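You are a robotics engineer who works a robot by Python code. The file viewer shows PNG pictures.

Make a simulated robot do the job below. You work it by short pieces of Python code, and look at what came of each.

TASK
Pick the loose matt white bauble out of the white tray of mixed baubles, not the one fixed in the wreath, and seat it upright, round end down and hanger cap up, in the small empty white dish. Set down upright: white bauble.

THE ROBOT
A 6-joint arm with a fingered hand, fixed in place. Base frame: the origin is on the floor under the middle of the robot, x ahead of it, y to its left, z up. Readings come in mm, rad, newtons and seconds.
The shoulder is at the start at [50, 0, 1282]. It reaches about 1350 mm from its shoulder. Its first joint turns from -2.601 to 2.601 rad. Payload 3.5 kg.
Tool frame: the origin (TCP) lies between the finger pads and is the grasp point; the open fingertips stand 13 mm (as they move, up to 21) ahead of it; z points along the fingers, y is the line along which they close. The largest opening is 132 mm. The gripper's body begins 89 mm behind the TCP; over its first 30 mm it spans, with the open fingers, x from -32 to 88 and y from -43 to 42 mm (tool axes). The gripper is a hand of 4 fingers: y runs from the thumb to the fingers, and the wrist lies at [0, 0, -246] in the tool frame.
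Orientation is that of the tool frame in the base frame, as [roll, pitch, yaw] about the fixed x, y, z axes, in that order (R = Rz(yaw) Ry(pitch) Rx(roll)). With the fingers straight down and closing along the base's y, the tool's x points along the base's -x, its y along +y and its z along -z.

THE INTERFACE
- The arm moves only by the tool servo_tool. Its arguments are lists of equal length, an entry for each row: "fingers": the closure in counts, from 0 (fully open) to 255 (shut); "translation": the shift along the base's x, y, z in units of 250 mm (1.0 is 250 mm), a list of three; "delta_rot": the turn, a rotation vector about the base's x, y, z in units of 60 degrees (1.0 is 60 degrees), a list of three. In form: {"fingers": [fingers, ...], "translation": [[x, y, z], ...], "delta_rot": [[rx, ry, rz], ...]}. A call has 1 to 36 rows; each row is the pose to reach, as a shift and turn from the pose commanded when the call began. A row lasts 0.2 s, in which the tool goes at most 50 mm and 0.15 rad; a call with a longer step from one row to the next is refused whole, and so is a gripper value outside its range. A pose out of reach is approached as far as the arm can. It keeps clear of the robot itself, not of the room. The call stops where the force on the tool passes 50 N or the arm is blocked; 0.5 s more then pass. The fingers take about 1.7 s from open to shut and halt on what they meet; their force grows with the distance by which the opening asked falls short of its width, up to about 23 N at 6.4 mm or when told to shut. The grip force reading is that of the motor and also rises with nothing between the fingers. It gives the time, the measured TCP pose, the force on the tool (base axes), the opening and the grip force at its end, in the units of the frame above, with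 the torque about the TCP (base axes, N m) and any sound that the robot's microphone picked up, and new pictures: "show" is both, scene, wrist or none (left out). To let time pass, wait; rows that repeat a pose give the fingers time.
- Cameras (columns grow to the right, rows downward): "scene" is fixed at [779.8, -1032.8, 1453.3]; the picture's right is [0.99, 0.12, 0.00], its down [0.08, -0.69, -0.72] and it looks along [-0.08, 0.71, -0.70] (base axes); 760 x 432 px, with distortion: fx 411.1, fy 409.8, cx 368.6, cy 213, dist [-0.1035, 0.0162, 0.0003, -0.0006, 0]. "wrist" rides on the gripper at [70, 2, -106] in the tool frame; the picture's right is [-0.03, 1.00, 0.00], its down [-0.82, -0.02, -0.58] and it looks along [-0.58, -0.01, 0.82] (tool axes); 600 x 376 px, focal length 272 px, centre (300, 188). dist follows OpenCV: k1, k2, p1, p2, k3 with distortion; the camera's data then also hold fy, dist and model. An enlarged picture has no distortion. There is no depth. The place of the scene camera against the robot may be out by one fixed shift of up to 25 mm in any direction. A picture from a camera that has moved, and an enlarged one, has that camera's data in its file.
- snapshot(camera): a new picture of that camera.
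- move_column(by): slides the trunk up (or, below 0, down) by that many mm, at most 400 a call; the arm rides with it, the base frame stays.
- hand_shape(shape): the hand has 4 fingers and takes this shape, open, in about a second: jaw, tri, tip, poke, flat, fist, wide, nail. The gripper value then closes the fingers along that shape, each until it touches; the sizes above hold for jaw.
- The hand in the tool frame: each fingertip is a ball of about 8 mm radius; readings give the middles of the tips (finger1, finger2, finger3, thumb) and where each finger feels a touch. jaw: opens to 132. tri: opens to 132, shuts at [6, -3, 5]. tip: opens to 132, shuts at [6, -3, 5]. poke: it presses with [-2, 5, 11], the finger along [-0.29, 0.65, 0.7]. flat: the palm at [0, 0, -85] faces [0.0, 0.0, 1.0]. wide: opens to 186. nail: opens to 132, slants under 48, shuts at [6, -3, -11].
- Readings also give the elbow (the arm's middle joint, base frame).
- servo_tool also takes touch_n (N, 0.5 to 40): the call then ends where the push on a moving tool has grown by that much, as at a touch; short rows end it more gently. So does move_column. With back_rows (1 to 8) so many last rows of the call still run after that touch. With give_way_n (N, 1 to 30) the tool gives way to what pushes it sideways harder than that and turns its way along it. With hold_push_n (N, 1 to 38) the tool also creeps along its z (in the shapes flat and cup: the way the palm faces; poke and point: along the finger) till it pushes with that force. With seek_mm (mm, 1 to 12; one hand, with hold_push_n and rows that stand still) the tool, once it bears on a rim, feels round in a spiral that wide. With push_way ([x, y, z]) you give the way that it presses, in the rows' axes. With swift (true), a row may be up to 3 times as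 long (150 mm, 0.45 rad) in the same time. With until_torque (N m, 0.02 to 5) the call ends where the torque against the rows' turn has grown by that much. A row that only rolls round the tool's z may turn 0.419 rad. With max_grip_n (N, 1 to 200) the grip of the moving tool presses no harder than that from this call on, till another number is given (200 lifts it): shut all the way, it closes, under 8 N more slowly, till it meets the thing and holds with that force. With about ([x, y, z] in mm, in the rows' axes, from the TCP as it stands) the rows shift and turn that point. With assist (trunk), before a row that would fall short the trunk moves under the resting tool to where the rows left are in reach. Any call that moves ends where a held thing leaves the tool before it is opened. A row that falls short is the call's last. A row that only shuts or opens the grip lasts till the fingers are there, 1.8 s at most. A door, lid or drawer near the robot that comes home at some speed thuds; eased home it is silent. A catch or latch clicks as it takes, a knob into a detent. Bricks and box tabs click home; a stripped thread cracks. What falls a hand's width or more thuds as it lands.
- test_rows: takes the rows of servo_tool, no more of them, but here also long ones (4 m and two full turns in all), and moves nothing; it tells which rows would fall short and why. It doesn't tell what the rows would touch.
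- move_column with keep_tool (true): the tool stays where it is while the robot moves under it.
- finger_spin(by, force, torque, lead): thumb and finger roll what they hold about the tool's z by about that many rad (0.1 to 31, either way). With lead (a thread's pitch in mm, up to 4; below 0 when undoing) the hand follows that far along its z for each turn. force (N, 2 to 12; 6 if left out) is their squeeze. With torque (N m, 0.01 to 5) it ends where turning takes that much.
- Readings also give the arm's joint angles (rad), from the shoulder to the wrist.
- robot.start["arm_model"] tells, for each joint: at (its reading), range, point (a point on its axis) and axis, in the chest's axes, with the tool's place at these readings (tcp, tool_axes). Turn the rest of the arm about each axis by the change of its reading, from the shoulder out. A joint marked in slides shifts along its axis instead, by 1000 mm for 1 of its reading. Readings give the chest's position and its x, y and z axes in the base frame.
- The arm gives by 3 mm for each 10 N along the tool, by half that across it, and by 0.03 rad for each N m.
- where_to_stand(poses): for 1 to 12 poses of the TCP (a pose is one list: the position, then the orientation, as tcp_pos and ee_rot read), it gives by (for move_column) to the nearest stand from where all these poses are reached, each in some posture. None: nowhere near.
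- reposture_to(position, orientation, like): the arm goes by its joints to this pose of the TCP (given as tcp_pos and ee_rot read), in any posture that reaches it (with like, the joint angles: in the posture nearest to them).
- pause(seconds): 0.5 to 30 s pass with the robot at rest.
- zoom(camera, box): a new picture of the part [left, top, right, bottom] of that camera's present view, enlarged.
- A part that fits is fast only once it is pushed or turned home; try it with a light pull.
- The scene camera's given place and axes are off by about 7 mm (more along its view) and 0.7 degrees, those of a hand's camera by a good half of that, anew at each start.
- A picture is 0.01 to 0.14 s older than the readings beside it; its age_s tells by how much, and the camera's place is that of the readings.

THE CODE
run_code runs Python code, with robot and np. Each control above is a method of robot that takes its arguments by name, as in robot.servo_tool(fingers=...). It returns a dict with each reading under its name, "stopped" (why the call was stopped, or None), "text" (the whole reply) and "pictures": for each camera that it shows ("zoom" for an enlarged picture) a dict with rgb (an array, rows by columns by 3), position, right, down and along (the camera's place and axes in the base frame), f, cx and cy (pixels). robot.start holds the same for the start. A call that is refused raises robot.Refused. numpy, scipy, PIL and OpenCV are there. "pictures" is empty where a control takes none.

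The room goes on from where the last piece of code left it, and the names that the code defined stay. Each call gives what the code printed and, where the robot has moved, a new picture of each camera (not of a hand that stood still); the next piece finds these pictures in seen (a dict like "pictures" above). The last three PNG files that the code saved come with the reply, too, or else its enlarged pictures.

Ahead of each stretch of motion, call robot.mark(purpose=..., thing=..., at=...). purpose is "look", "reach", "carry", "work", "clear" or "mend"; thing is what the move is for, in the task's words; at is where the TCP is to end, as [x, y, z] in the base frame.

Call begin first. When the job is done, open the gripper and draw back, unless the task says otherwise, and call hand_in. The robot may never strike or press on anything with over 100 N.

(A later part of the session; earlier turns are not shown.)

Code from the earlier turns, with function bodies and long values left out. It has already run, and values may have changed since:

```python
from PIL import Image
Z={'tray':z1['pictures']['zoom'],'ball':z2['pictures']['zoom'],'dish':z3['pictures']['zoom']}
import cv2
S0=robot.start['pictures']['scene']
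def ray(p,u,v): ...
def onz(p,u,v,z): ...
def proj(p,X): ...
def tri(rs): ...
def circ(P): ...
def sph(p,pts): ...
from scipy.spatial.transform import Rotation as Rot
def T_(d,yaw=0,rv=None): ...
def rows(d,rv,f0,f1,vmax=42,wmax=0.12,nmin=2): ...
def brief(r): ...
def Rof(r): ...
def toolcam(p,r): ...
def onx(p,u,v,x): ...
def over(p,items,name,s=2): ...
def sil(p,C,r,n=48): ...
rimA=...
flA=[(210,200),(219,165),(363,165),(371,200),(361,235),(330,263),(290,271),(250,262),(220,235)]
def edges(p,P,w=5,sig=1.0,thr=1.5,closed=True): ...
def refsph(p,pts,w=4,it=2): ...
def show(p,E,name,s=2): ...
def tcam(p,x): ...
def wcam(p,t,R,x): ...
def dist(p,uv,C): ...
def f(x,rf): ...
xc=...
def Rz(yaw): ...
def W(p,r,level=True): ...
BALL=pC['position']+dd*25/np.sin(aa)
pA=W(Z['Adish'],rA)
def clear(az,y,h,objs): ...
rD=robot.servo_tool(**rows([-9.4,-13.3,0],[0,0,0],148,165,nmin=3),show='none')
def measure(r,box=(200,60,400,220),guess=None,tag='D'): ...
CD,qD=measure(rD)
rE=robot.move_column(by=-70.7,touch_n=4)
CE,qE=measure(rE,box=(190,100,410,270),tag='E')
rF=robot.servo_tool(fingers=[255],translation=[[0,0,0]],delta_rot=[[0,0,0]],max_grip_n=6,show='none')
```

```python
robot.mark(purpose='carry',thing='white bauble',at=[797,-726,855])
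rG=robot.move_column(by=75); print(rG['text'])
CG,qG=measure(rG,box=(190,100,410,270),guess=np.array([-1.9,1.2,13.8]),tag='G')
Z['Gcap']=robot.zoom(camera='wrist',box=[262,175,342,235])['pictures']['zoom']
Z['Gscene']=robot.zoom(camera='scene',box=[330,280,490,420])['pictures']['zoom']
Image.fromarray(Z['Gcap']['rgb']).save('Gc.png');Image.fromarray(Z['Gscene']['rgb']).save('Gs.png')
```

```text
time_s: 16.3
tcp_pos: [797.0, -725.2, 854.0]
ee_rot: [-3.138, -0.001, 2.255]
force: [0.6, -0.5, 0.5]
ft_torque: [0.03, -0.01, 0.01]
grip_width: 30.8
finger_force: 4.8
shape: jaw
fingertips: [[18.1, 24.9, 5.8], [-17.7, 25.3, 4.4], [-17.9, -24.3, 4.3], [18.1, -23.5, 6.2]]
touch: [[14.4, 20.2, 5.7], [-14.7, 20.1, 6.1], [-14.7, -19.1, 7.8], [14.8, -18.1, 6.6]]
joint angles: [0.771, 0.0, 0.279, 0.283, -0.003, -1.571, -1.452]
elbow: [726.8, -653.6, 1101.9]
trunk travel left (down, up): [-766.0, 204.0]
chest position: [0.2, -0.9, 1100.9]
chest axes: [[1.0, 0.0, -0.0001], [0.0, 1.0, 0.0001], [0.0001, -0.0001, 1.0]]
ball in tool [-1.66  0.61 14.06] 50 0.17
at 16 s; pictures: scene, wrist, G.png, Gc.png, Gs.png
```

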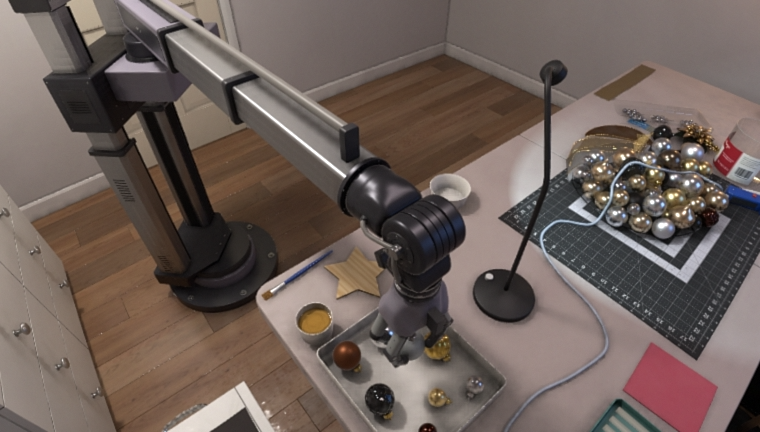

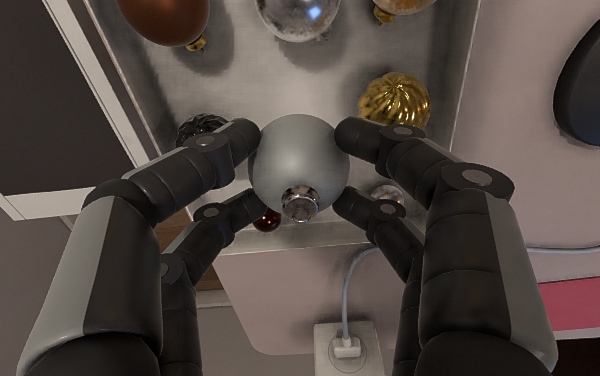

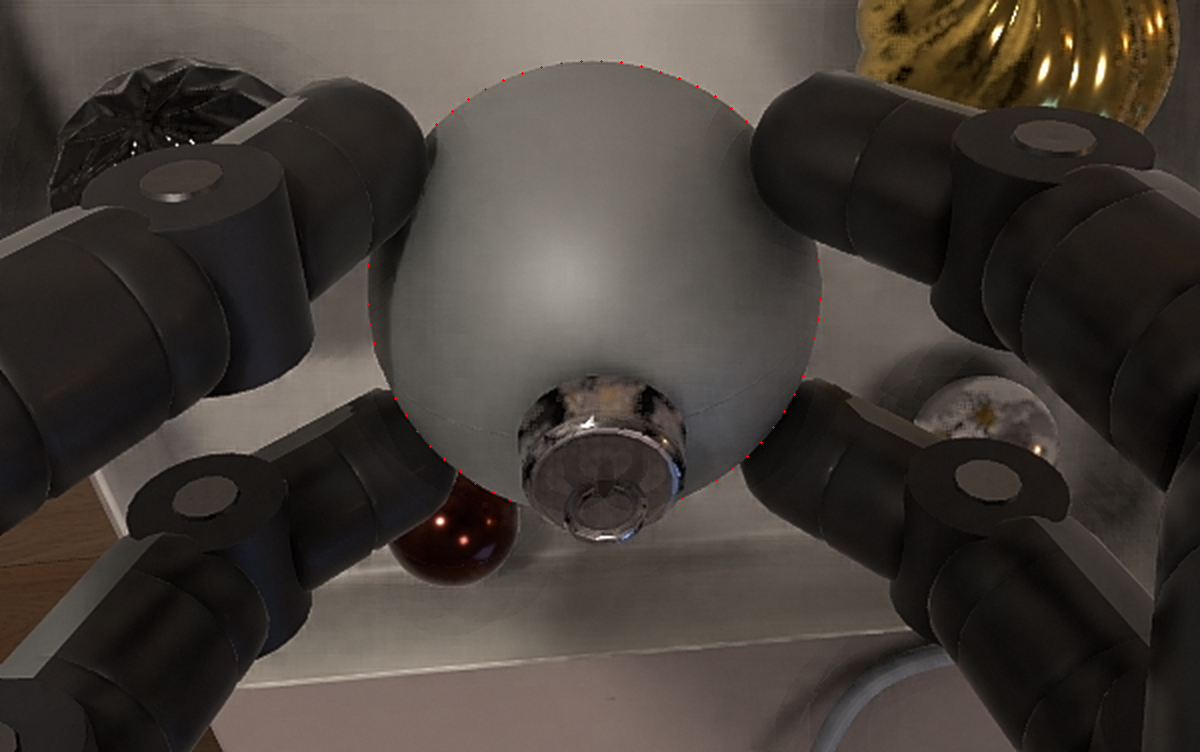

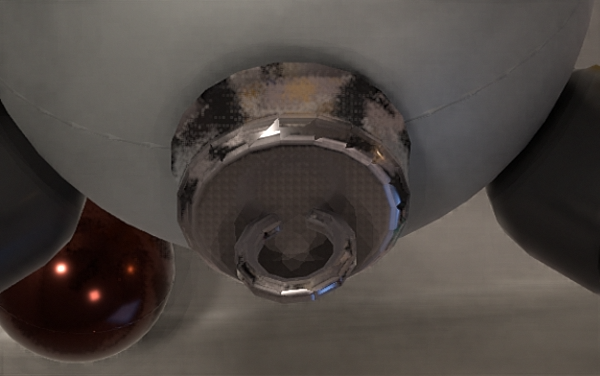

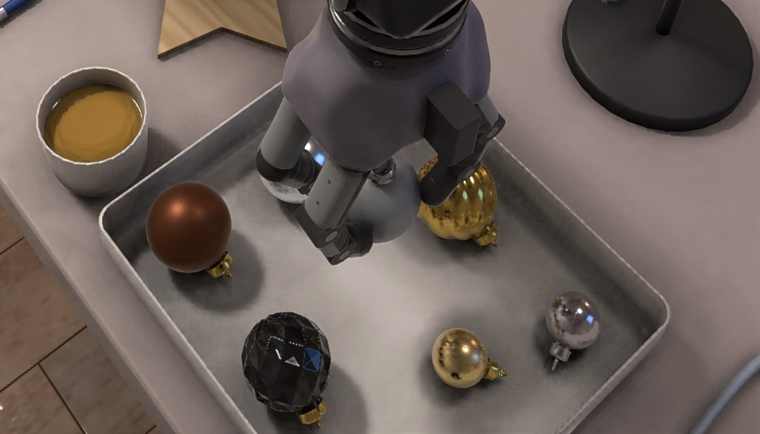

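```python
def axis(q,C,uv,L):
    o,d=ray(q,*uv); b=(C-o)@d; t=b-np.sqrt(L*L-(np.linalg.norm(C-o)**2-b*b)); a=(o+t*d-C)/L; return a
def capfit(q,C,pts,Lr=None):
    # circle where the cap meets the ball
    P=np.array([axis(q,C,np.array(p),25.0) for p in pts]); n=np.linalg.lstsq(P,np.ones(len(P)),rcond=None)[0]
    return n/np.linalg.norm(n), 25*np.sqrt(1-1/(n@n))
for nm,q,C,uv,fr_ in (('D',qD,CD,(587,335),(589,261)),('E',qE,CE,(577,459),(580,352)),('G',qG,CG,(602,483),(603,376))):
    a=axis(q,C,np.array(uv)/2,31.3); b=axis(q,C,np.array(fr_)/2,25)
    print(nm,np.degrees(np.arcsin(a[:2])).round(2),np.degrees(np.arcsin(b[:2])).round(2))
# image-based check: shift of cap vs ball between E and G
def crop(p,c,w=70): 
    return cv2.getRectSubPix(cv2.cvtColor(p['rgb'],cv2.COLOR_RGB2GRAY),(2*w,2*w),c)
im=np.hstack([cv2.resize(Z[k]['rgb'][160:290,230:360],None,fx=4.5,fy=4.5,interpolation=cv2.INTER_CUBIC) for k in ('E','G')])
Image.fromarray(np.clip(im*1.6,0,255).astype(np.uint8)).save('cmp.png')
```

```text
D [ 0.2  -0.46] [16.91  0.43]
E [-0.03 -0.49] [15.7   0.36]
G [-3.41  1.45] [12.4  2.5]
at 16 s; pictures: cmp.png
```

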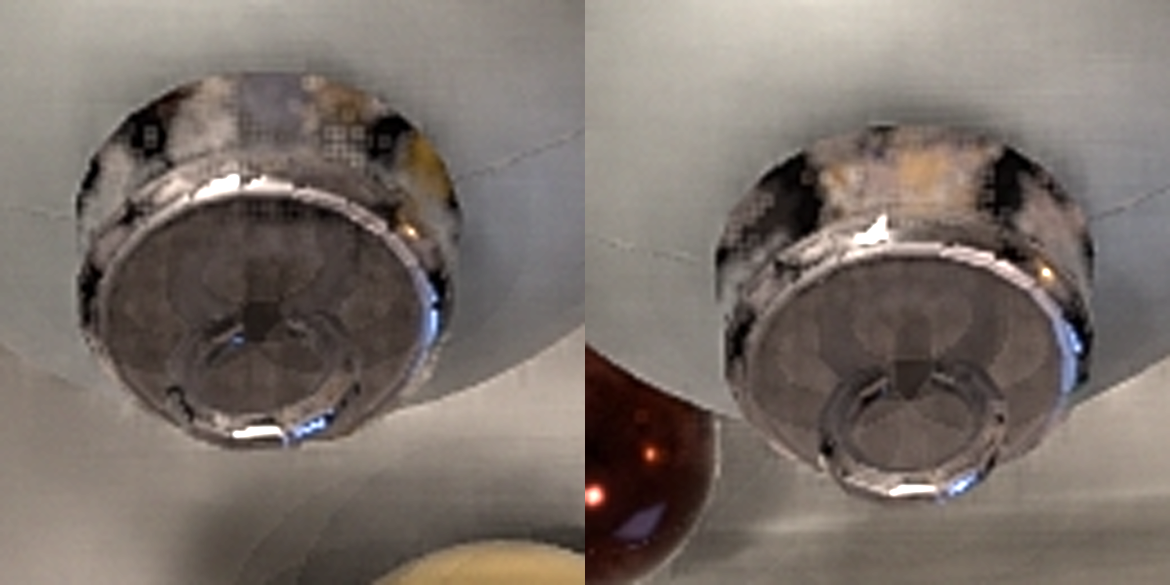

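```python
def angw(p,a,b): return np.arccos(ray(p,*a)[1]@ray(p,*b)[1])
k,h=Z['knee'],Z['head']
base=onz(k,291,398,775); Db=np.linalg.norm(base-S0['position'])
wb=angw(k,(288,383),(302,388)); wk=angw(k,(401,60),(419,60)); wh=angw(h,(316,180),(352,182)); wm=angw(h,(309,420),(345,420))
print(base,Db,wb*Db)
for nm,p,uv,w in (('knee',k,(410,60),wk),('mid',h,(327,420),wm),('top',h,(334,181),wh)):
    o,d=ray(p,*uv); print(nm,(o+d*Db*wb/w).round())
print('head width',angw(h,(292,150),(442,115))*Db*wb/wh)
aT=np.array([np.sin(np.radians(-3.35)),np.sin(np.radians(1.95)),0]); aT[2]=-np.sqrt(1-aT@aT)
R0=Rz(2.2535); aW=R0@aT; ax=np.cross(aW,[0,0,1]); tilt=ax/np.linalg.norm(ax)*np.arcsin(np.linalg.norm(ax)); print(np.degrees(tilt))
DISH=np.array([885,-266.6])
def carry(yaw):
    Rd=Rot.from_rotvec([0,0,yaw])*Rot.from_rotvec(tilt); R1=Rd.as_matrix()@R0
    off=R1@np.array([-0.8,0.55,10]); d=np.r_[DISH-off[:2]-np.array([796.9,-725.6]),0]
    rw=rows(d,Rd.as_rotvec(),255,255,vmax=38)
    tr=np.array(rw['translation']); s=tr[:,1]/tr[-1,1]; tr[:,0]-=35*np.sin(np.pi*s)/250; rw['translation']=tr.tolist()
    return rw,d,R1
rw,dcar,R1=carry(0); print(len(rw['fingers']),dcar,robot.test_rows(**rw)['text'])
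```

```text
[ 998.49547866 -526.54768793  775.        ] 874.1910579850004 9.917561770273554
knee [1019. -456. 1027.]
mid [ 988. -479. 1123.]
top [ 981. -436. 1178.]
head width 40.089139397620485
[-1.3687238  -3.62770999  0.        ]
14 [ 86.53795869 459.51162756   0.        ] every row is in reach
fingertips at the last pose, as now bent (base frame): [[891.0, -237.0, 849.0], [914.0, -265.0, 852.0], [876.0, -295.0, 850.0], [853.0, -266.0, 847.0]]
at 16 s; pictures: scene, wrist
```

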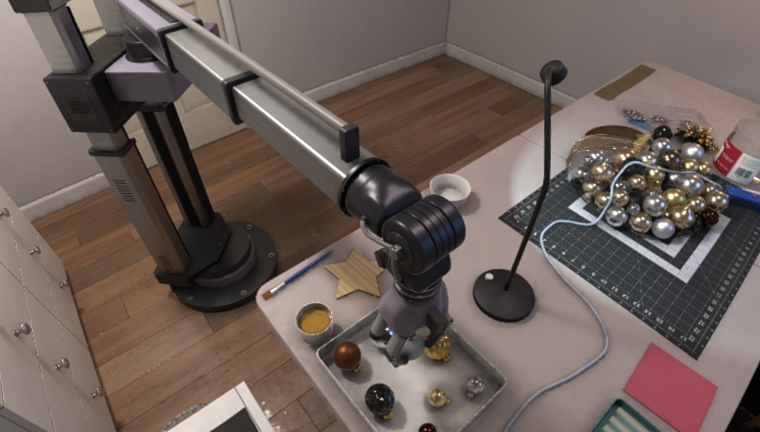

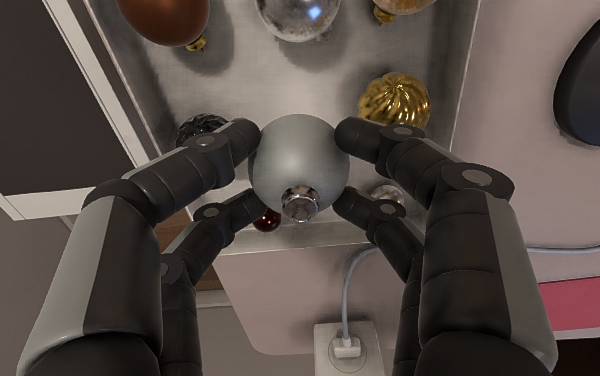

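```python
robot.mark(purpose='carry',thing='white bauble',at=[883.5,-266,854])
rH=robot.servo_tool(**rw,show='none'); print(rH['text'])
CH,qH=measure(rH,box=(190,100,410,270),guess=CG,tag='H')
Z['Hdish']=robot.zoom(camera='wrist',box=[190,30,410,200])['pictures']['zoom']
Z['Hscene']=robot.zoom(camera='scene',box=[400,110,510,220])['pictures']['zoom']
show(Z['Hdish'],[],'Hd.png');Image.fromarray(Z['Hscene']['rgb']).save('Hs.png')
```

```text
time_s: 19.8
tcp_pos: [882.6, -266.6, 855.2]
ee_rot: [3.104, 0.059, 2.249]
force: [0.1, -0.3, 0.1]
ft_torque: [-0.02, 0.0, 0.02]
grip_width: 32.8
finger_force: 3.9
shape: jaw
fingertips: [[18.1, 24.9, 5.8], [-17.7, 25.3, 4.4], [-17.0, -23.7, 4.2], [18.0, -23.6, 5.6]]
touch: [[14.8, 20.2, 5.3], [-14.5, 20.9, 6.4], [-15.4, -18.7, 6.0], [14.7, -17.6, 6.6]]
joint angles: [0.309, 0.0, 0.187, 0.19, 0.0, -1.501, -0.99]
elbow: [771.9, -233.9, 1099.6]
joints allow a turn about the tool's z of: [3.84, -1.92]
trunk travel left (down, up): [-766.0, 204.0]
chest position: [0.1, -0.8, 1100.9]
chest axes: [[1.0, 0.0, 0.0], [0.0, 1.0, 0.0], [0.0, 0.0, 1.0]]
ball in tool [-1.88  0.91 13.78] 55 0.2
at 20 s; pictures: scene, wrist, H.png, Hd.png, Hs.png
```

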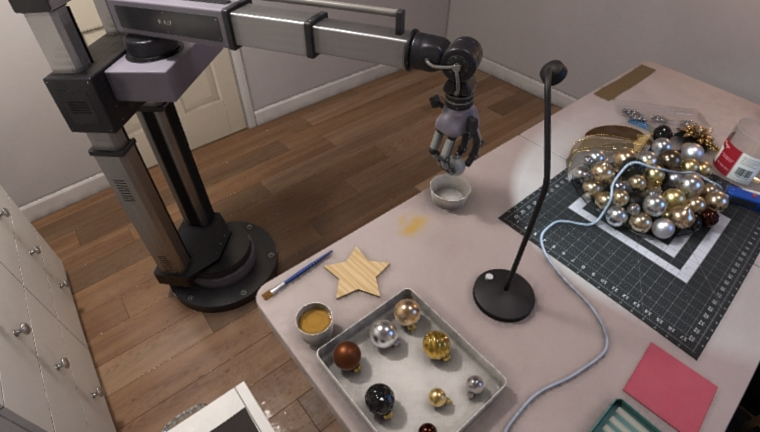

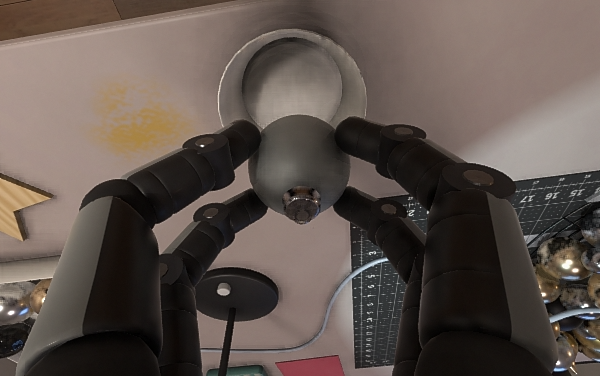

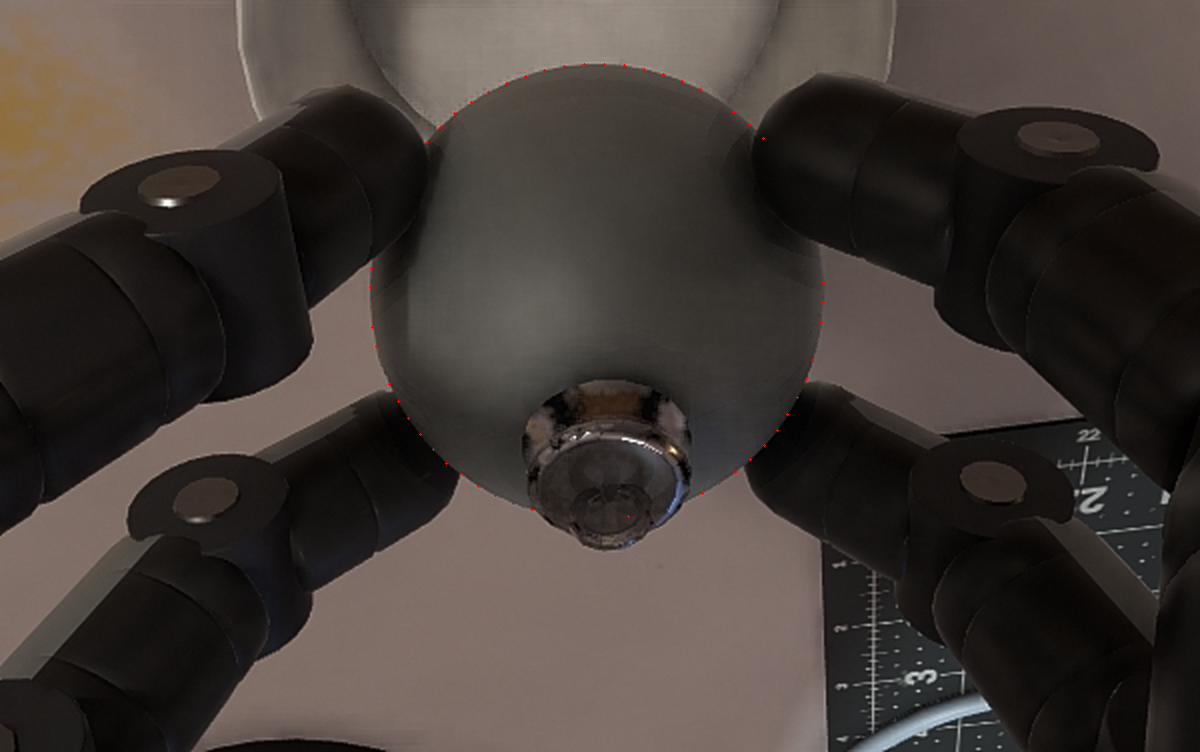

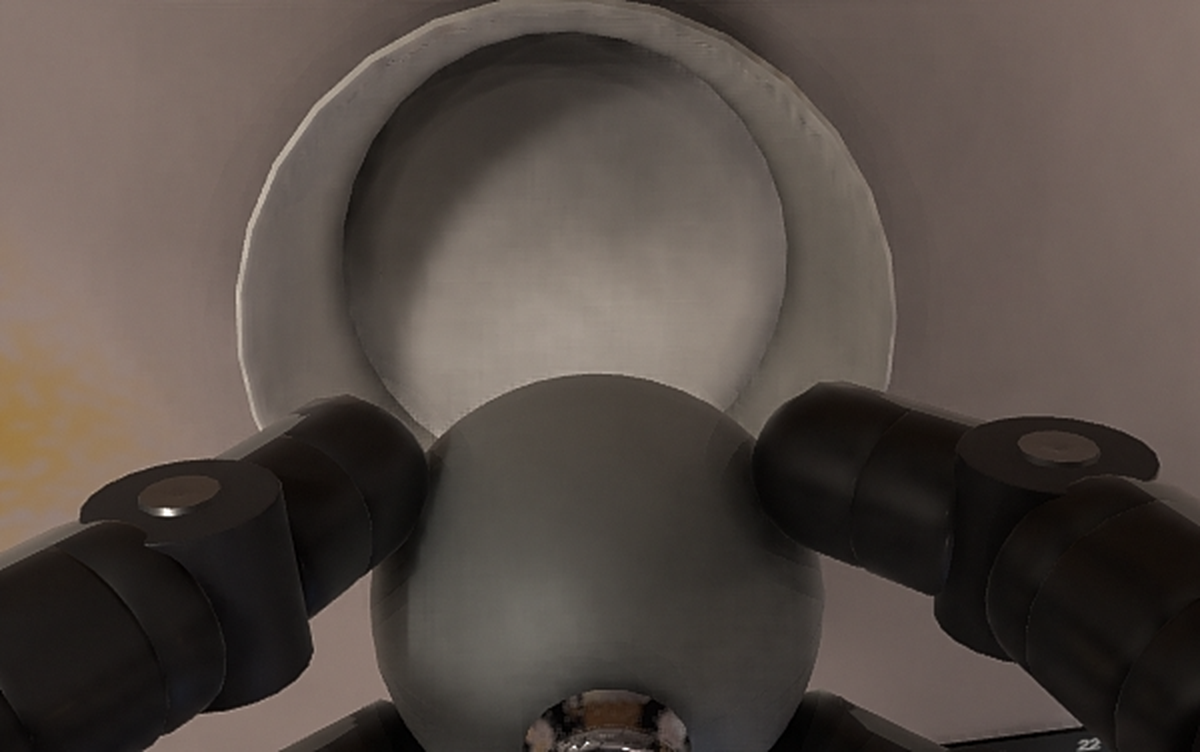

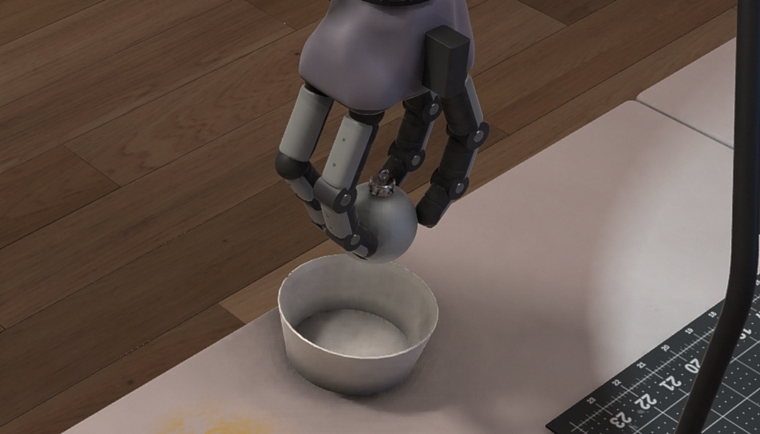

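```python
pH=W(Z['Hdish'],rH,level=False)
rimH=np.array([(236,310),(246,230),(273,163),(317,103),(375,53),(438,18),(700,26),(765,62),(820,112),(863,173),(889,245),(896,320),(888,385),(243,380),(258,425)])/2
flH=np.array([(342,265),(352,195),(385,122),(440,68),(500,40),(560,32),(630,43),(700,80),(750,132),(778,195),(787,260),(775,335),(742,395),(352,325),(385,390),(415,422)])/2
for z in (770,773,776,779): print('rim',z,circ([onz(pH,*q,z) for q in rimH]),circ([onz(pA,*q,z) for q in rimA]))
for z in (735,738,741,744): print('floor',z,circ([onz(pH,*q,z) for q in flH]),circ([onz(pA,*q,z) for q in flA]))
RH=Rof(rH); Cw=np.array(rH['tcp_pos'])+RH@CH; print('ball',Cw,'tips centre',np.array(rH['tcp_pos'])+RH@np.array([0,0.7,5]))
a=axis(qH,CH,np.array((608,488))/2,31.3); print('tool tilt',np.degrees(np.arcsin(a[:2])))
a=a+np.array([0,np.radians(0.45),0]); print('world tilt',np.degrees(np.arcsin((RH@a)[:2])))
```

```text
rim 770 (array([ 885.58115919, -270.95770675]), np.float64(52.04393393971517), np.float64(0.17033795685050468)) (array([ 886.42101385, -267.39924197]), np.float64(50.90123634195626), np.float64(0.25624261656412994))
rim 773 (array([ 884.77366427, -269.96167849]), np.float64(51.19468963275147), np.float64(0.16755841024122667)) (array([ 885.18250868, -266.92214263]), np.float64(50.486450997285466), np.float64(0.2541545399344158))
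rim 776 (array([ 883.96616935, -268.96565022]), np.float64(50.345445325786194), np.float64(0.1647788636319617)) (array([ 883.94400351, -266.44504329]), np.float64(50.071665652639915), np.float64(0.25206646330473115))
rim 779 (array([ 883.15867444, -267.96962196]), np.float64(49.49620101883381), np.float64(0.16199931702268472)) (array([ 882.70549835, -265.96794394]), np.float64(49.65688030797715), np.float64(0.24997838667502234))
floor 735 (array([ 884.87342302, -269.79926079]), np.float64(40.367114510424294), np.float64(0.1612581994945622)) (array([ 886.23240751, -267.31173055]), np.float64(39.639789557987925), np.float64(0.5335133988576902))
floor 738 (array([ 884.20477124, -268.9784059 ]), np.float64(39.81375607796833), np.float64(0.15904764802026233)) (array([ 885.10282799, -266.8767023 ]), np.float64(39.34481492276026), np.float64(0.5295433242941339))
floor 741 (array([ 883.53611945, -268.157551  ]), np.float64(39.260397645499225), np.float64(0.15683709654595712)) (array([ 883.97324847, -266.44167406]), np.float64(39.04984028748774), np.float64(0.5255732497305443))
floor 744 (array([ 882.86746766, -267.3366961 ]), np.float64(38.70703921304442), np.float64(0.15462654507163895)) (array([ 882.84366894, -266.00664581]), np.float64(38.75486565224481), np.float64(0.5216031751669891))
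ball [ 885.40094313 -267.79611807  841.60381868] tips centre [ 883.47490854 -266.27144746  850.23848932]
tool tilt [-3.71139123  1.88057111]
world tilt [ 0.34787454 -0.14347615]
at 20 s; pictures: none, as the robot has not moved
```

```python
robot.mark(purpose='carry',thing='white bauble',at=[883,-266.5,783])
rI=robot.move_column(by=-71,touch_n=2); print(rI['text'])
CI,qI=measure(rI,box=(190,100,410,270),guess=CH,tag='I')
Z['Idish']=robot.zoom(camera='wrist',box=[160,50,440,270])['pictures']['zoom']
Z['Iscene']=robot.zoom(camera='scene',box=[415,155,490,215])['pictures']['zoom']
show(Z['Idish'],[],'Id.png');Image.fromarray(Z['Iscene']['rgb']).save('Is.png')
```

```text
time_s: 24.8
tcp_pos: [881.2, -266.6, 783.8]
ee_rot: [3.103, 0.058, 2.251]
force: [0.4, 0.4, -0.1]
ft_torque: [-0.02, 0.02, -0.02]
grip_width: 32.8
finger_force: 4.4
shape: jaw
fingertips: [[18.1, 24.9, 5.8], [-17.7, 25.3, 4.4], [-17.0, -23.7, 4.2], [18.0, -23.6, 5.6]]
touch: [[15.6, 20.1, 6.1], [-15.1, 20.8, 6.3], [-15.3, -18.8, 6.0], [15.6, -17.3, 6.7]]
joint angles: [0.311, 0.0, 0.187, 0.19, 0.0, -1.501, -0.99]
elbow: [770.0, -233.7, 1030.2]
trunk travel left (down, up): [-695.0, 275.0]
chest position: [-0.4, -1.0, 1030.1]
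chest axes: [[1.0, 0.0, -0.0001], [0.0, 1.0, 0.0], [0.0001, 0.0, 1.0]]
ball in tool [-1.77  0.96 13.64] 43 0.38
at 25 s; pictures: scene, wrist, I.png, Id.png, Is.png
```

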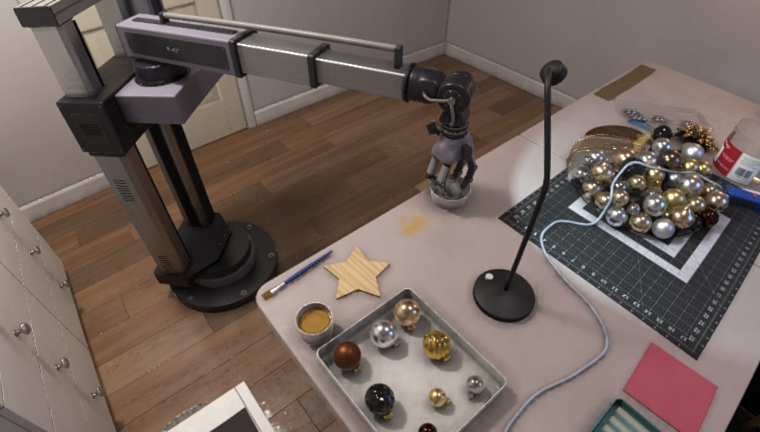

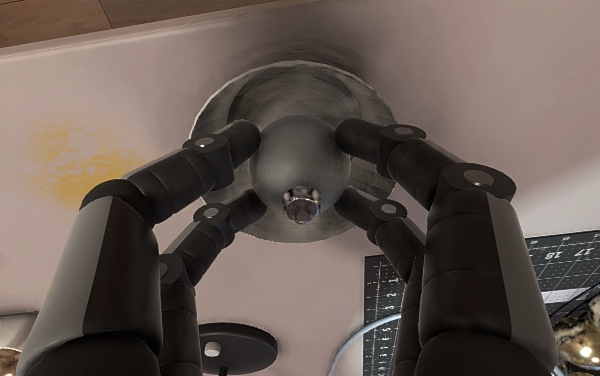

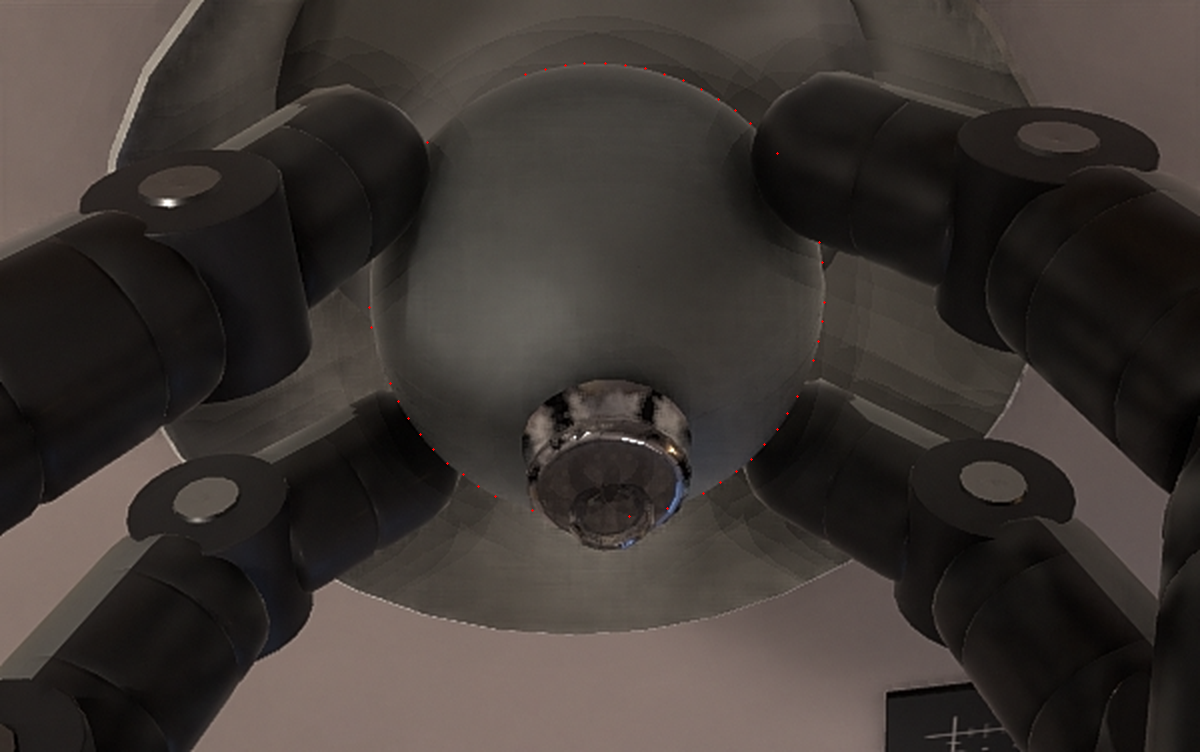

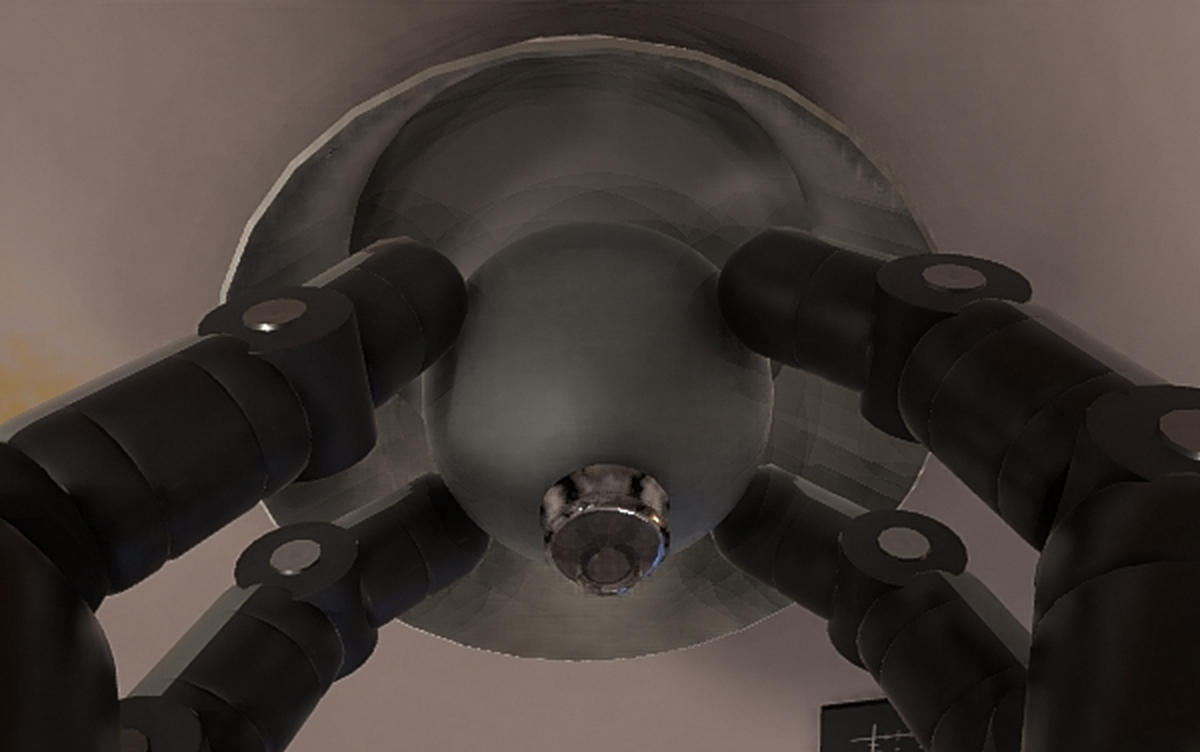

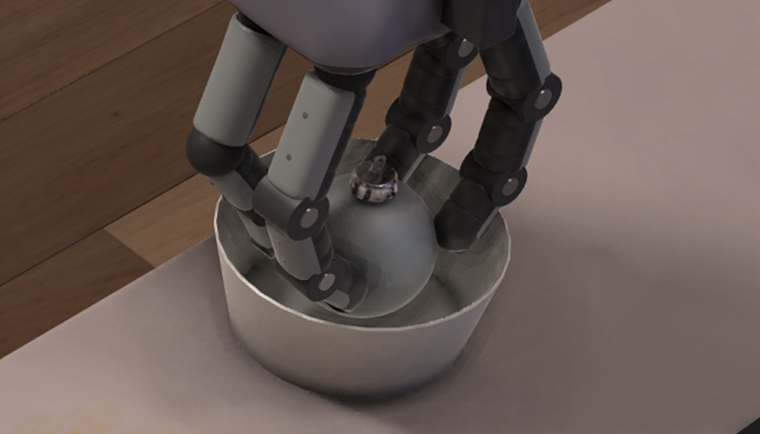

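```python
RI=(Rot.from_euler('xyz',[rH['ee_rot'],rI['ee_rot']]).mean()).as_matrix()
tI=np.array([882,-266.6,784.0]); tH=tI+[0,0,71]
pI=wcam(Z['Idish'],tI,RI,xc); pH=wcam(Z['Hdish'],tH,RI,xc)
rimI=np.array([(220,297),(246,224),(291,163),(356,106),(432,66),(535,39),(600,35),(690,46),(770,75),(838,120),(937,252),(928,455),(900,505),(797,603),(700,643),(580,661),(480,650),(397,620),(262,503)])/2
flI=np.array([(350,245),(360,195),(390,143),(440,95),(490,67),(680,65),(730,97),(775,143),(803,190),(810,220)])/2
for z in (773,775,777,779): print('rim',z,circ([onz(pI,*q,z) for q in rimI]),circ([onz(pH,*q,z) for q in rimH]))
for z in (738,740,742,744): print('floor',z,circ([onz(pI,*q,z) for q in flI]),circ([onz(pH,*q,z) for q in flH]))
print('ball',tI+RI@CI)
cen=circ([onz(pI,*q,776) for q in rimI])[0]
for dz in (3,4,5,6):
  for op in (0,3,4.5):
    out=[]
    for sx,sy,y in ((1,1,24.9),(-1,1,25.3),(-1,-1,24),(1,-1,23.6)):
        a=np.array([18*sx,sy*(y+op),5]); b=np.array([18*sx,sy*(y+op+14),-12.5])
        P=(tI-[0,0,dz])+(a+np.outer(np.linspace(0,1,21),b-a))@RI.T
        out.append(round(float(np.min(np.hypot(np.linalg.norm(P[:,:2]-cen,axis=1)-48.8,P[:,2]-776))-8.3),1))
    print(dz,op,out)
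```

```text
rim 773 (array([ 885.24112451, -270.5139907 ]), np.float64(52.0750858908185), np.float64(0.22464936123546295)) (array([ 884.13252083, -269.83297294]), np.float64(51.13738572433988), np.float64(0.16988599634711005))
rim 775 (array([ 884.33286294, -269.41121964]), np.float64(51.12554050631512), np.float64(0.22055306911329867)) (array([ 883.59343244, -269.17107473]), np.float64(50.571344288083175), np.float64(0.1680055225604762))
rim 777 (array([ 883.42460136, -268.30844859]), np.float64(50.17599512179457), np.float64(0.21645677699115776)) (array([ 883.05434405, -268.50917653]), np.float64(50.00530285182511), np.float64(0.1661250487738398))
rim 779 (array([ 882.51633979, -267.20567753]), np.float64(49.226449737292675), np.float64(0.21236048486899567)) (array([ 882.51525566, -267.84727833]), np.float64(49.439261415577995), np.float64(0.1642445749871982))
floor 738 (array([ 883.86962885, -268.43130295]), np.float64(39.646091390893), np.float64(0.15925202359385102)) (array([ 883.57275802, -268.83647993]), np.float64(39.774331933777525), np.float64(0.15871134700626907))
floor 740 (array([ 883.20003975, -267.62408834]), np.float64(39.098055349083275), np.float64(0.15705065025289586)) (array([ 883.12634037, -268.29123105]), np.float64(39.405511936599346), np.float64(0.1572396461452652))
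floor 742 (array([ 882.53045064, -266.81687373]), np.float64(38.550019307268784), np.float64(0.15484927691197659)) (array([ 882.67992272, -267.74598218]), np.float64(39.03669193944706), np.float64(0.1557679452842622))
floor 744 (array([ 881.86086153, -266.00965912]), np.float64(38.00198326545755), np.float64(0.15264790357106026)) (array([ 882.23350508, -267.20073331]), np.float64(38.667871942269855), np.float64(0.1542962444232524))
ball [ 884.75910994 -267.66664933  770.52874594]
3 0 [5.5, 9.0, 8.3, 4.8]
3 3 [3.5, 6.8, 6.0, 2.8]
3 4.5 [2.4, 5.7, 4.9, 1.7]
4 0 [5.0, 8.5, 7.7, 4.2]
4 3 [2.9, 6.3, 5.4, 2.1]
4 4.5 [1.9, 5.1, 4.3, 1.1]
5 0 [4.4, 7.9, 7.1, 3.6]
5 3 [2.4, 5.7, 4.8, 1.5]
5 4.5 [1.3, 4.6, 3.7, 0.5]
6 0 [3.9, 7.4, 6.4, 3.0]
6 3 [1.8, 5.1, 4.2, 0.9]
6 4.5 [0.8, 4.0, 3.1, -0.1]
at 25 s; pictures: none, as the robot has not moved
```

```python
robot.mark(purpose='carry',thing='white bauble',at=[882.5,-268.3,777.5])
rJ=robot.servo_tool(**rows([0.3,-1.8,0],[0,0,0],255,255,nmin=2),show='none'); brief(rJ)
rK=robot.move_column(by=-7,touch_n=1.2); print(rK['text'])
CK,qK=measure(rK,box=(190,100,410,270),guess=CH,tag='K')
Z['Kdish']=robot.zoom(camera='wrist',box=[160,50,440,270])['pictures']['zoom']
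Z['Kscene']=robot.zoom(camera='scene',box=[415,155,490,215])['pictures']['zoom']
show(Z['Kdish'],[],'Kd.png');Image.fromarray(Z['Kscene']['rgb']).save('Ks.png')
```

```text
{'stopped': None, 'time_s': 25.9, 'tcp_pos': [881.9, -269.7, 783.6], 'ee_rot': [3.103, 0.058, 2.251], 'force': [0.1, 0.6, -0.1], 'grip_width': 32.8, 'finger_force': 4.3, 'fingertips': [[18.1, 24.9, 5.8], [-17.7, 25.3, 4.4], [-17.0, -23.7, 4.2], [18.0, -23.6, 5.6]], 'joint angles': [0.311, 0.0, 0.187, 0.19, 0.0, -1.501, -0.991], 'chest position': [-0.5, -1.0, 1030.2]}
time_s: 27.1
tcp_pos: [883.7, -267.5, 779.5]
ee_rot: [3.104, 0.06, 2.249]
force: [-0.3, 0.2, 0.0]
ft_torque: [0.01, -0.03, -0.01]
grip_width: 33.5
finger_force: 4.0
shape: jaw
fingertips: [[17.2, 25.4, 3.3], [-18.7, 25.0, 4.3], [-17.7, -23.4, 3.4], [18.0, -23.6, 5.6]]
touch: [[14.8, 20.2, 5.9], [-14.5, 20.8, 5.8], [-14.6, -18.5, 5.9], [15.1, -17.8, 6.1]]
joint angles: [0.311, 0.0, 0.187, 0.19, 0.0, -1.501, -0.991]
elbow: [773.3, -234.9, 1024.8]
trunk travel left (down, up): [-691.0, 279.0]
chest position: [0.4, -0.2, 1025.2]
chest axes: [[1.0, 0.0, 0.0002], [0.0, 1.0, -0.0001], [-0.0002, 0.0001, 1.0]]
stopped: the force on the tool changed by as much as was asked; the commanded pose is now the measured one
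ball in tool [-1.73  1.12 13.1 ] 46 0.27
at 27 s; pictures: scene, wrist, K.png, Kd.png, Ks.png
```

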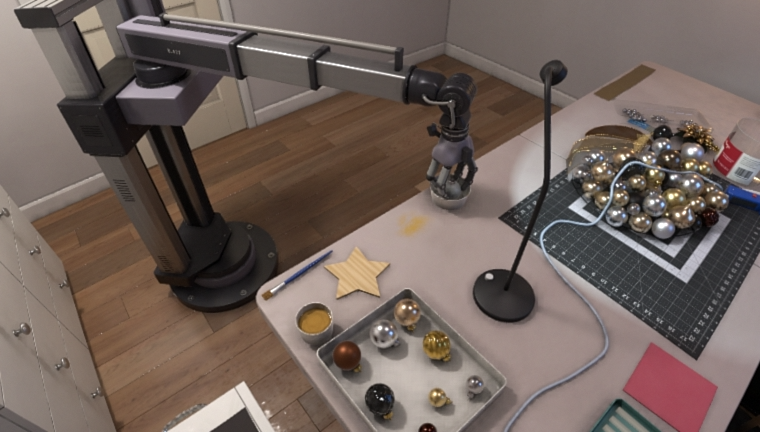

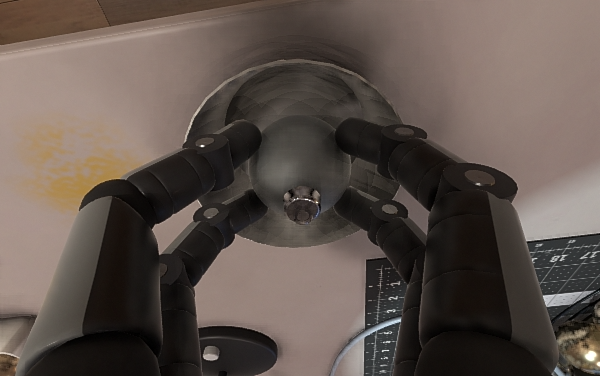

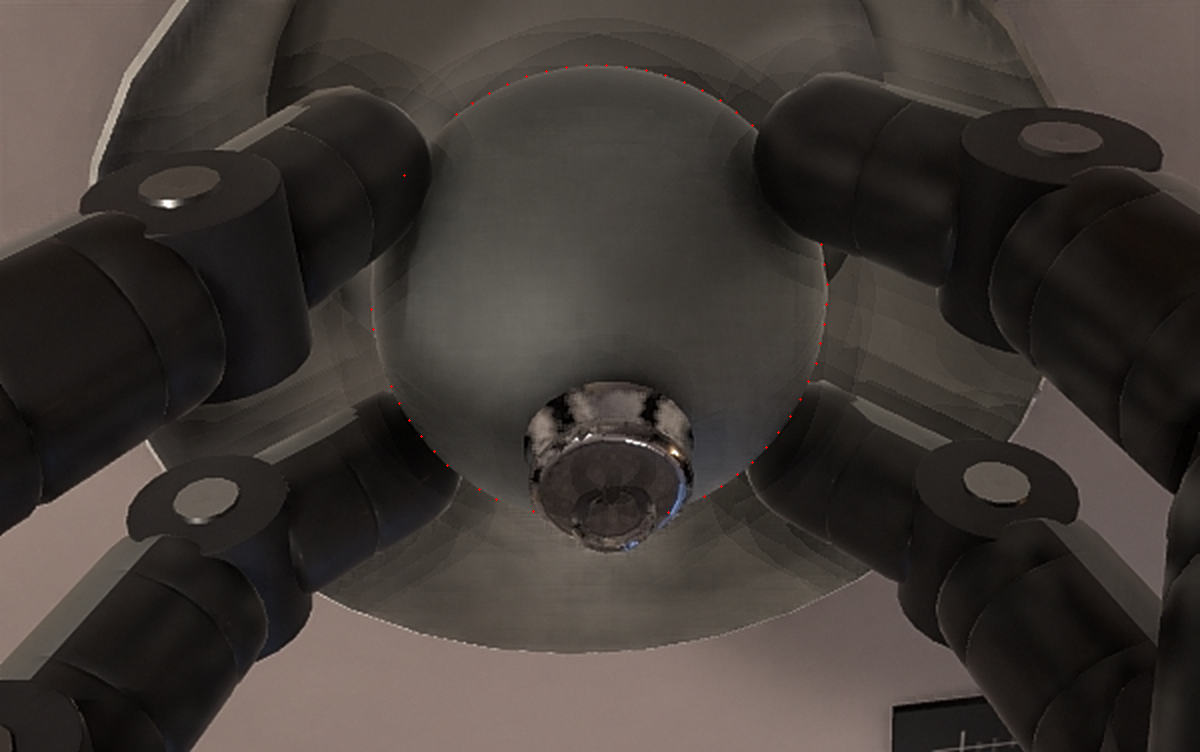

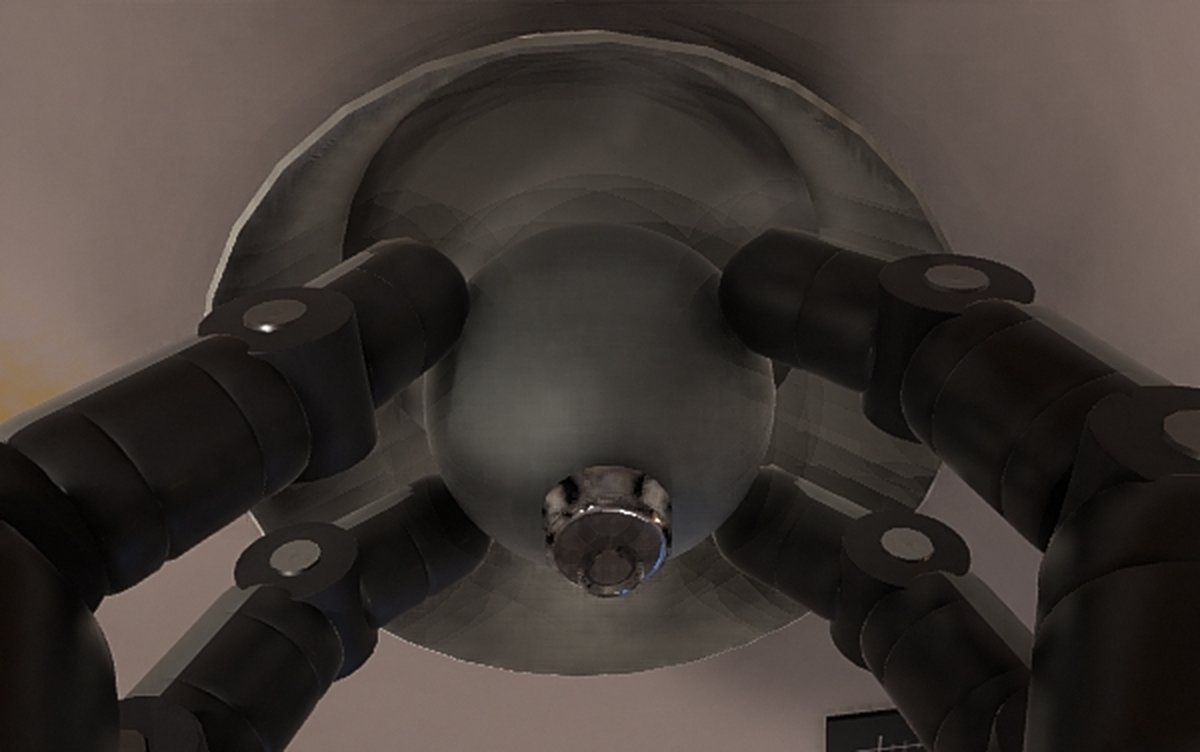

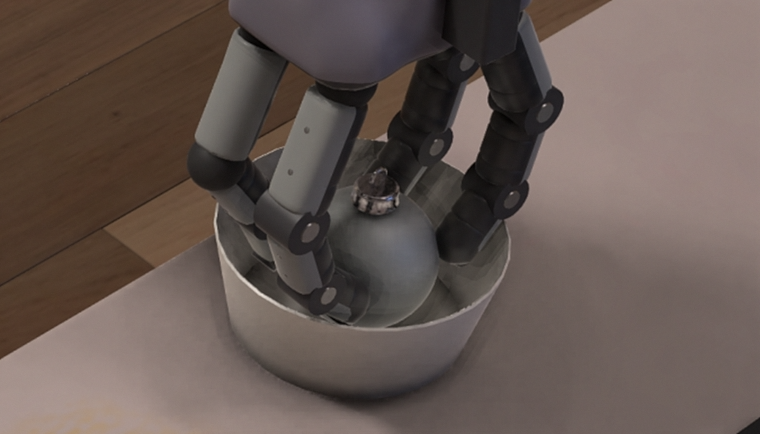

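```python
robot.mark(purpose='clear',thing='white bauble',at=[883,-268.3,779.5])
rL=robot.servo_tool(fingers=[173],translation=[[0,0,0]],delta_rot=[[0,0,0]],show='none'); print(rL['text'])
CL,qL=measure(rL,box=(190,100,410,270),guess=CK,tag='L')
Z['Lscene']=robot.zoom(camera='scene',box=[415,155,490,215])['pictures']['zoom']
Image.fromarray(Z['Lscene']['rgb']).save('Ls.png')
```

```text
time_s: 28.6
tcp_pos: [883.5, -267.5, 779.7]
ee_rot: [3.104, 0.06, 2.249]
force: [0.0, 0.6, 3.1]
mean force: [-0.45, 0.02, 2.54]
ft_torque: [-0.02, 0.0, 0.02]
grip_width: 41.3
finger_force: 0.0
shape: jaw
fingertips: [[17.7, 28.3, 4.3], [-17.8, 28.2, 4.0], [-17.8, -25.5, 5.0], [17.7, -27.0, 5.0]]
touch: [[20.6, 42.4, 0.5], [-20.9, 40.9, 2.3], [-19.1, -40.2, -1.5], -]
joint angles: [0.311, 0.0, 0.187, 0.19, -0.002, -1.501, -0.991]
elbow: [769.8, -230.6, 1026.2]
joints allow a turn about the tool's z of: [4.014, -1.92]
trunk travel left (down, up): [-691.0, 279.0]
chest position: [0.3, -0.2, 1025.3]
chest axes: [[1.0, 0.0, 0.0004], [0.0, 1.0, -0.0001], [-0.0004, 0.0001, 1.0]]
ball in tool [ 0.29  0.51 13.08] 51 0.22
at 29 s; pictures: scene, wrist, L.png, Ls.png
```

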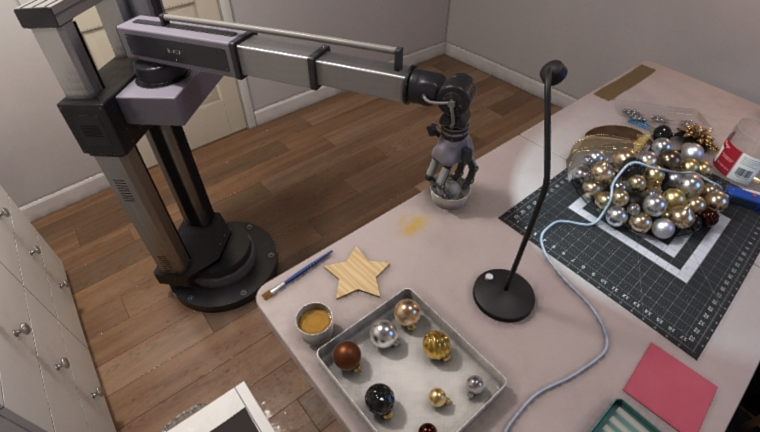

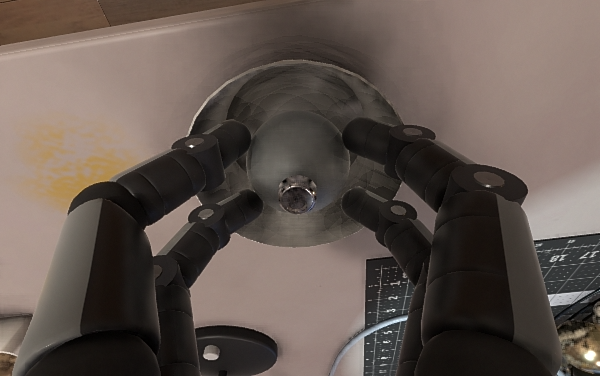

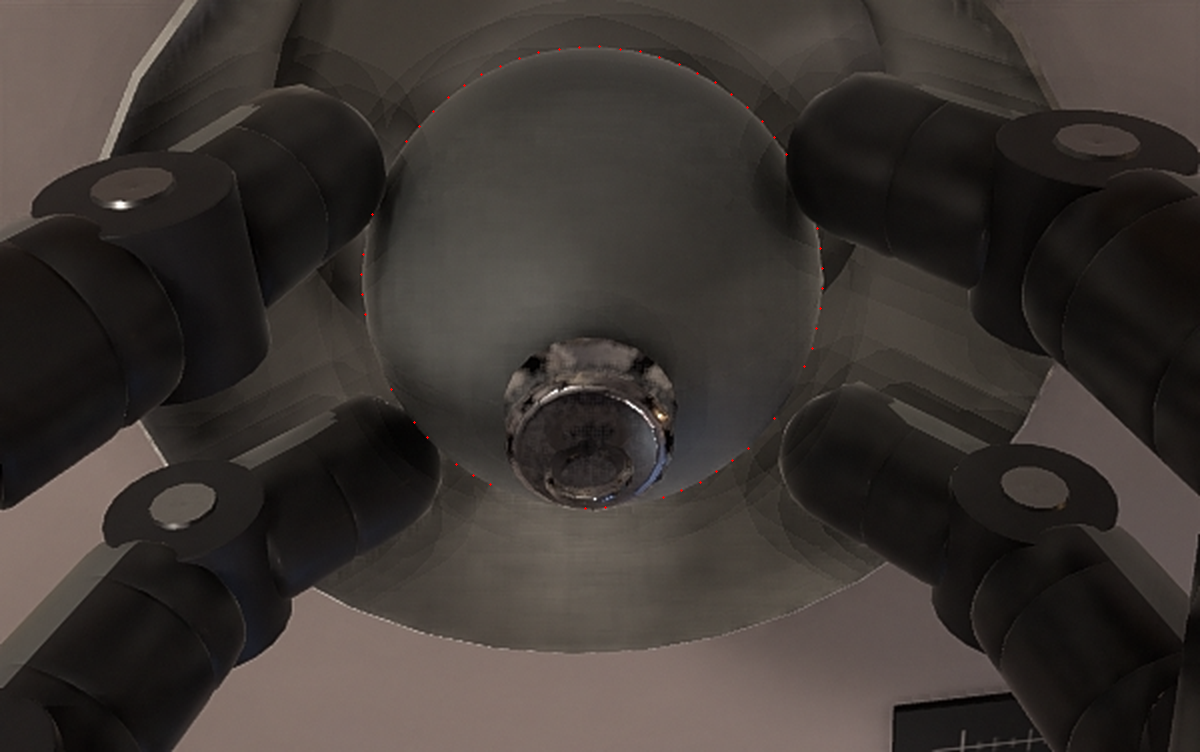

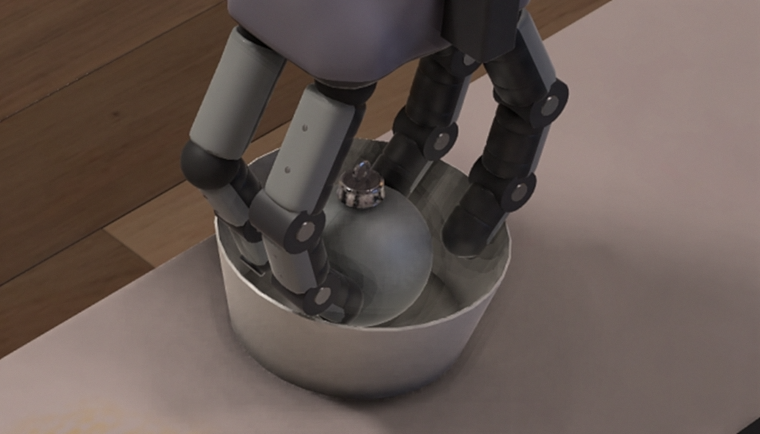

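```python
def tilt_of(q,C,uv,r):
    a=axis(q,C,np.array(uv)/2,31.3)+np.array([0,np.radians(0.45),0]); w=Rof(r)@a
    print('tool',np.degrees(np.arcsin(a[:2])).round(1),'world',np.degrees(np.arcsin(w[:2])).round(1))
tilt_of(qK,CK,(610,490),rK); tilt_of(qL,CL,(589,446),rL)
CM,qM=measure(rL,box=(190,100,410,270),guess=CL,tag='M')
print([round(float(np.linalg.norm(np.array(t)-CM)-33),1) for t in rL['fingertips']])
Z['Mscene']=robot.zoom(camera='scene',box=[415,155,490,215])['pictures']['zoom']
Image.fromarray(Z['Mscene']['rgb']).save('Ms.png')
```

```text
tool [-3.4  2.3] world [0.1 0.1]
tool [2.4 0.2] world [-5.2  3.3]
ball in tool [ 0.48  0.43 13.27] 47 0.3
[1.0, 1.5, -0.2, 0.4]
at 29 s; pictures: M.png, Ms.png
```

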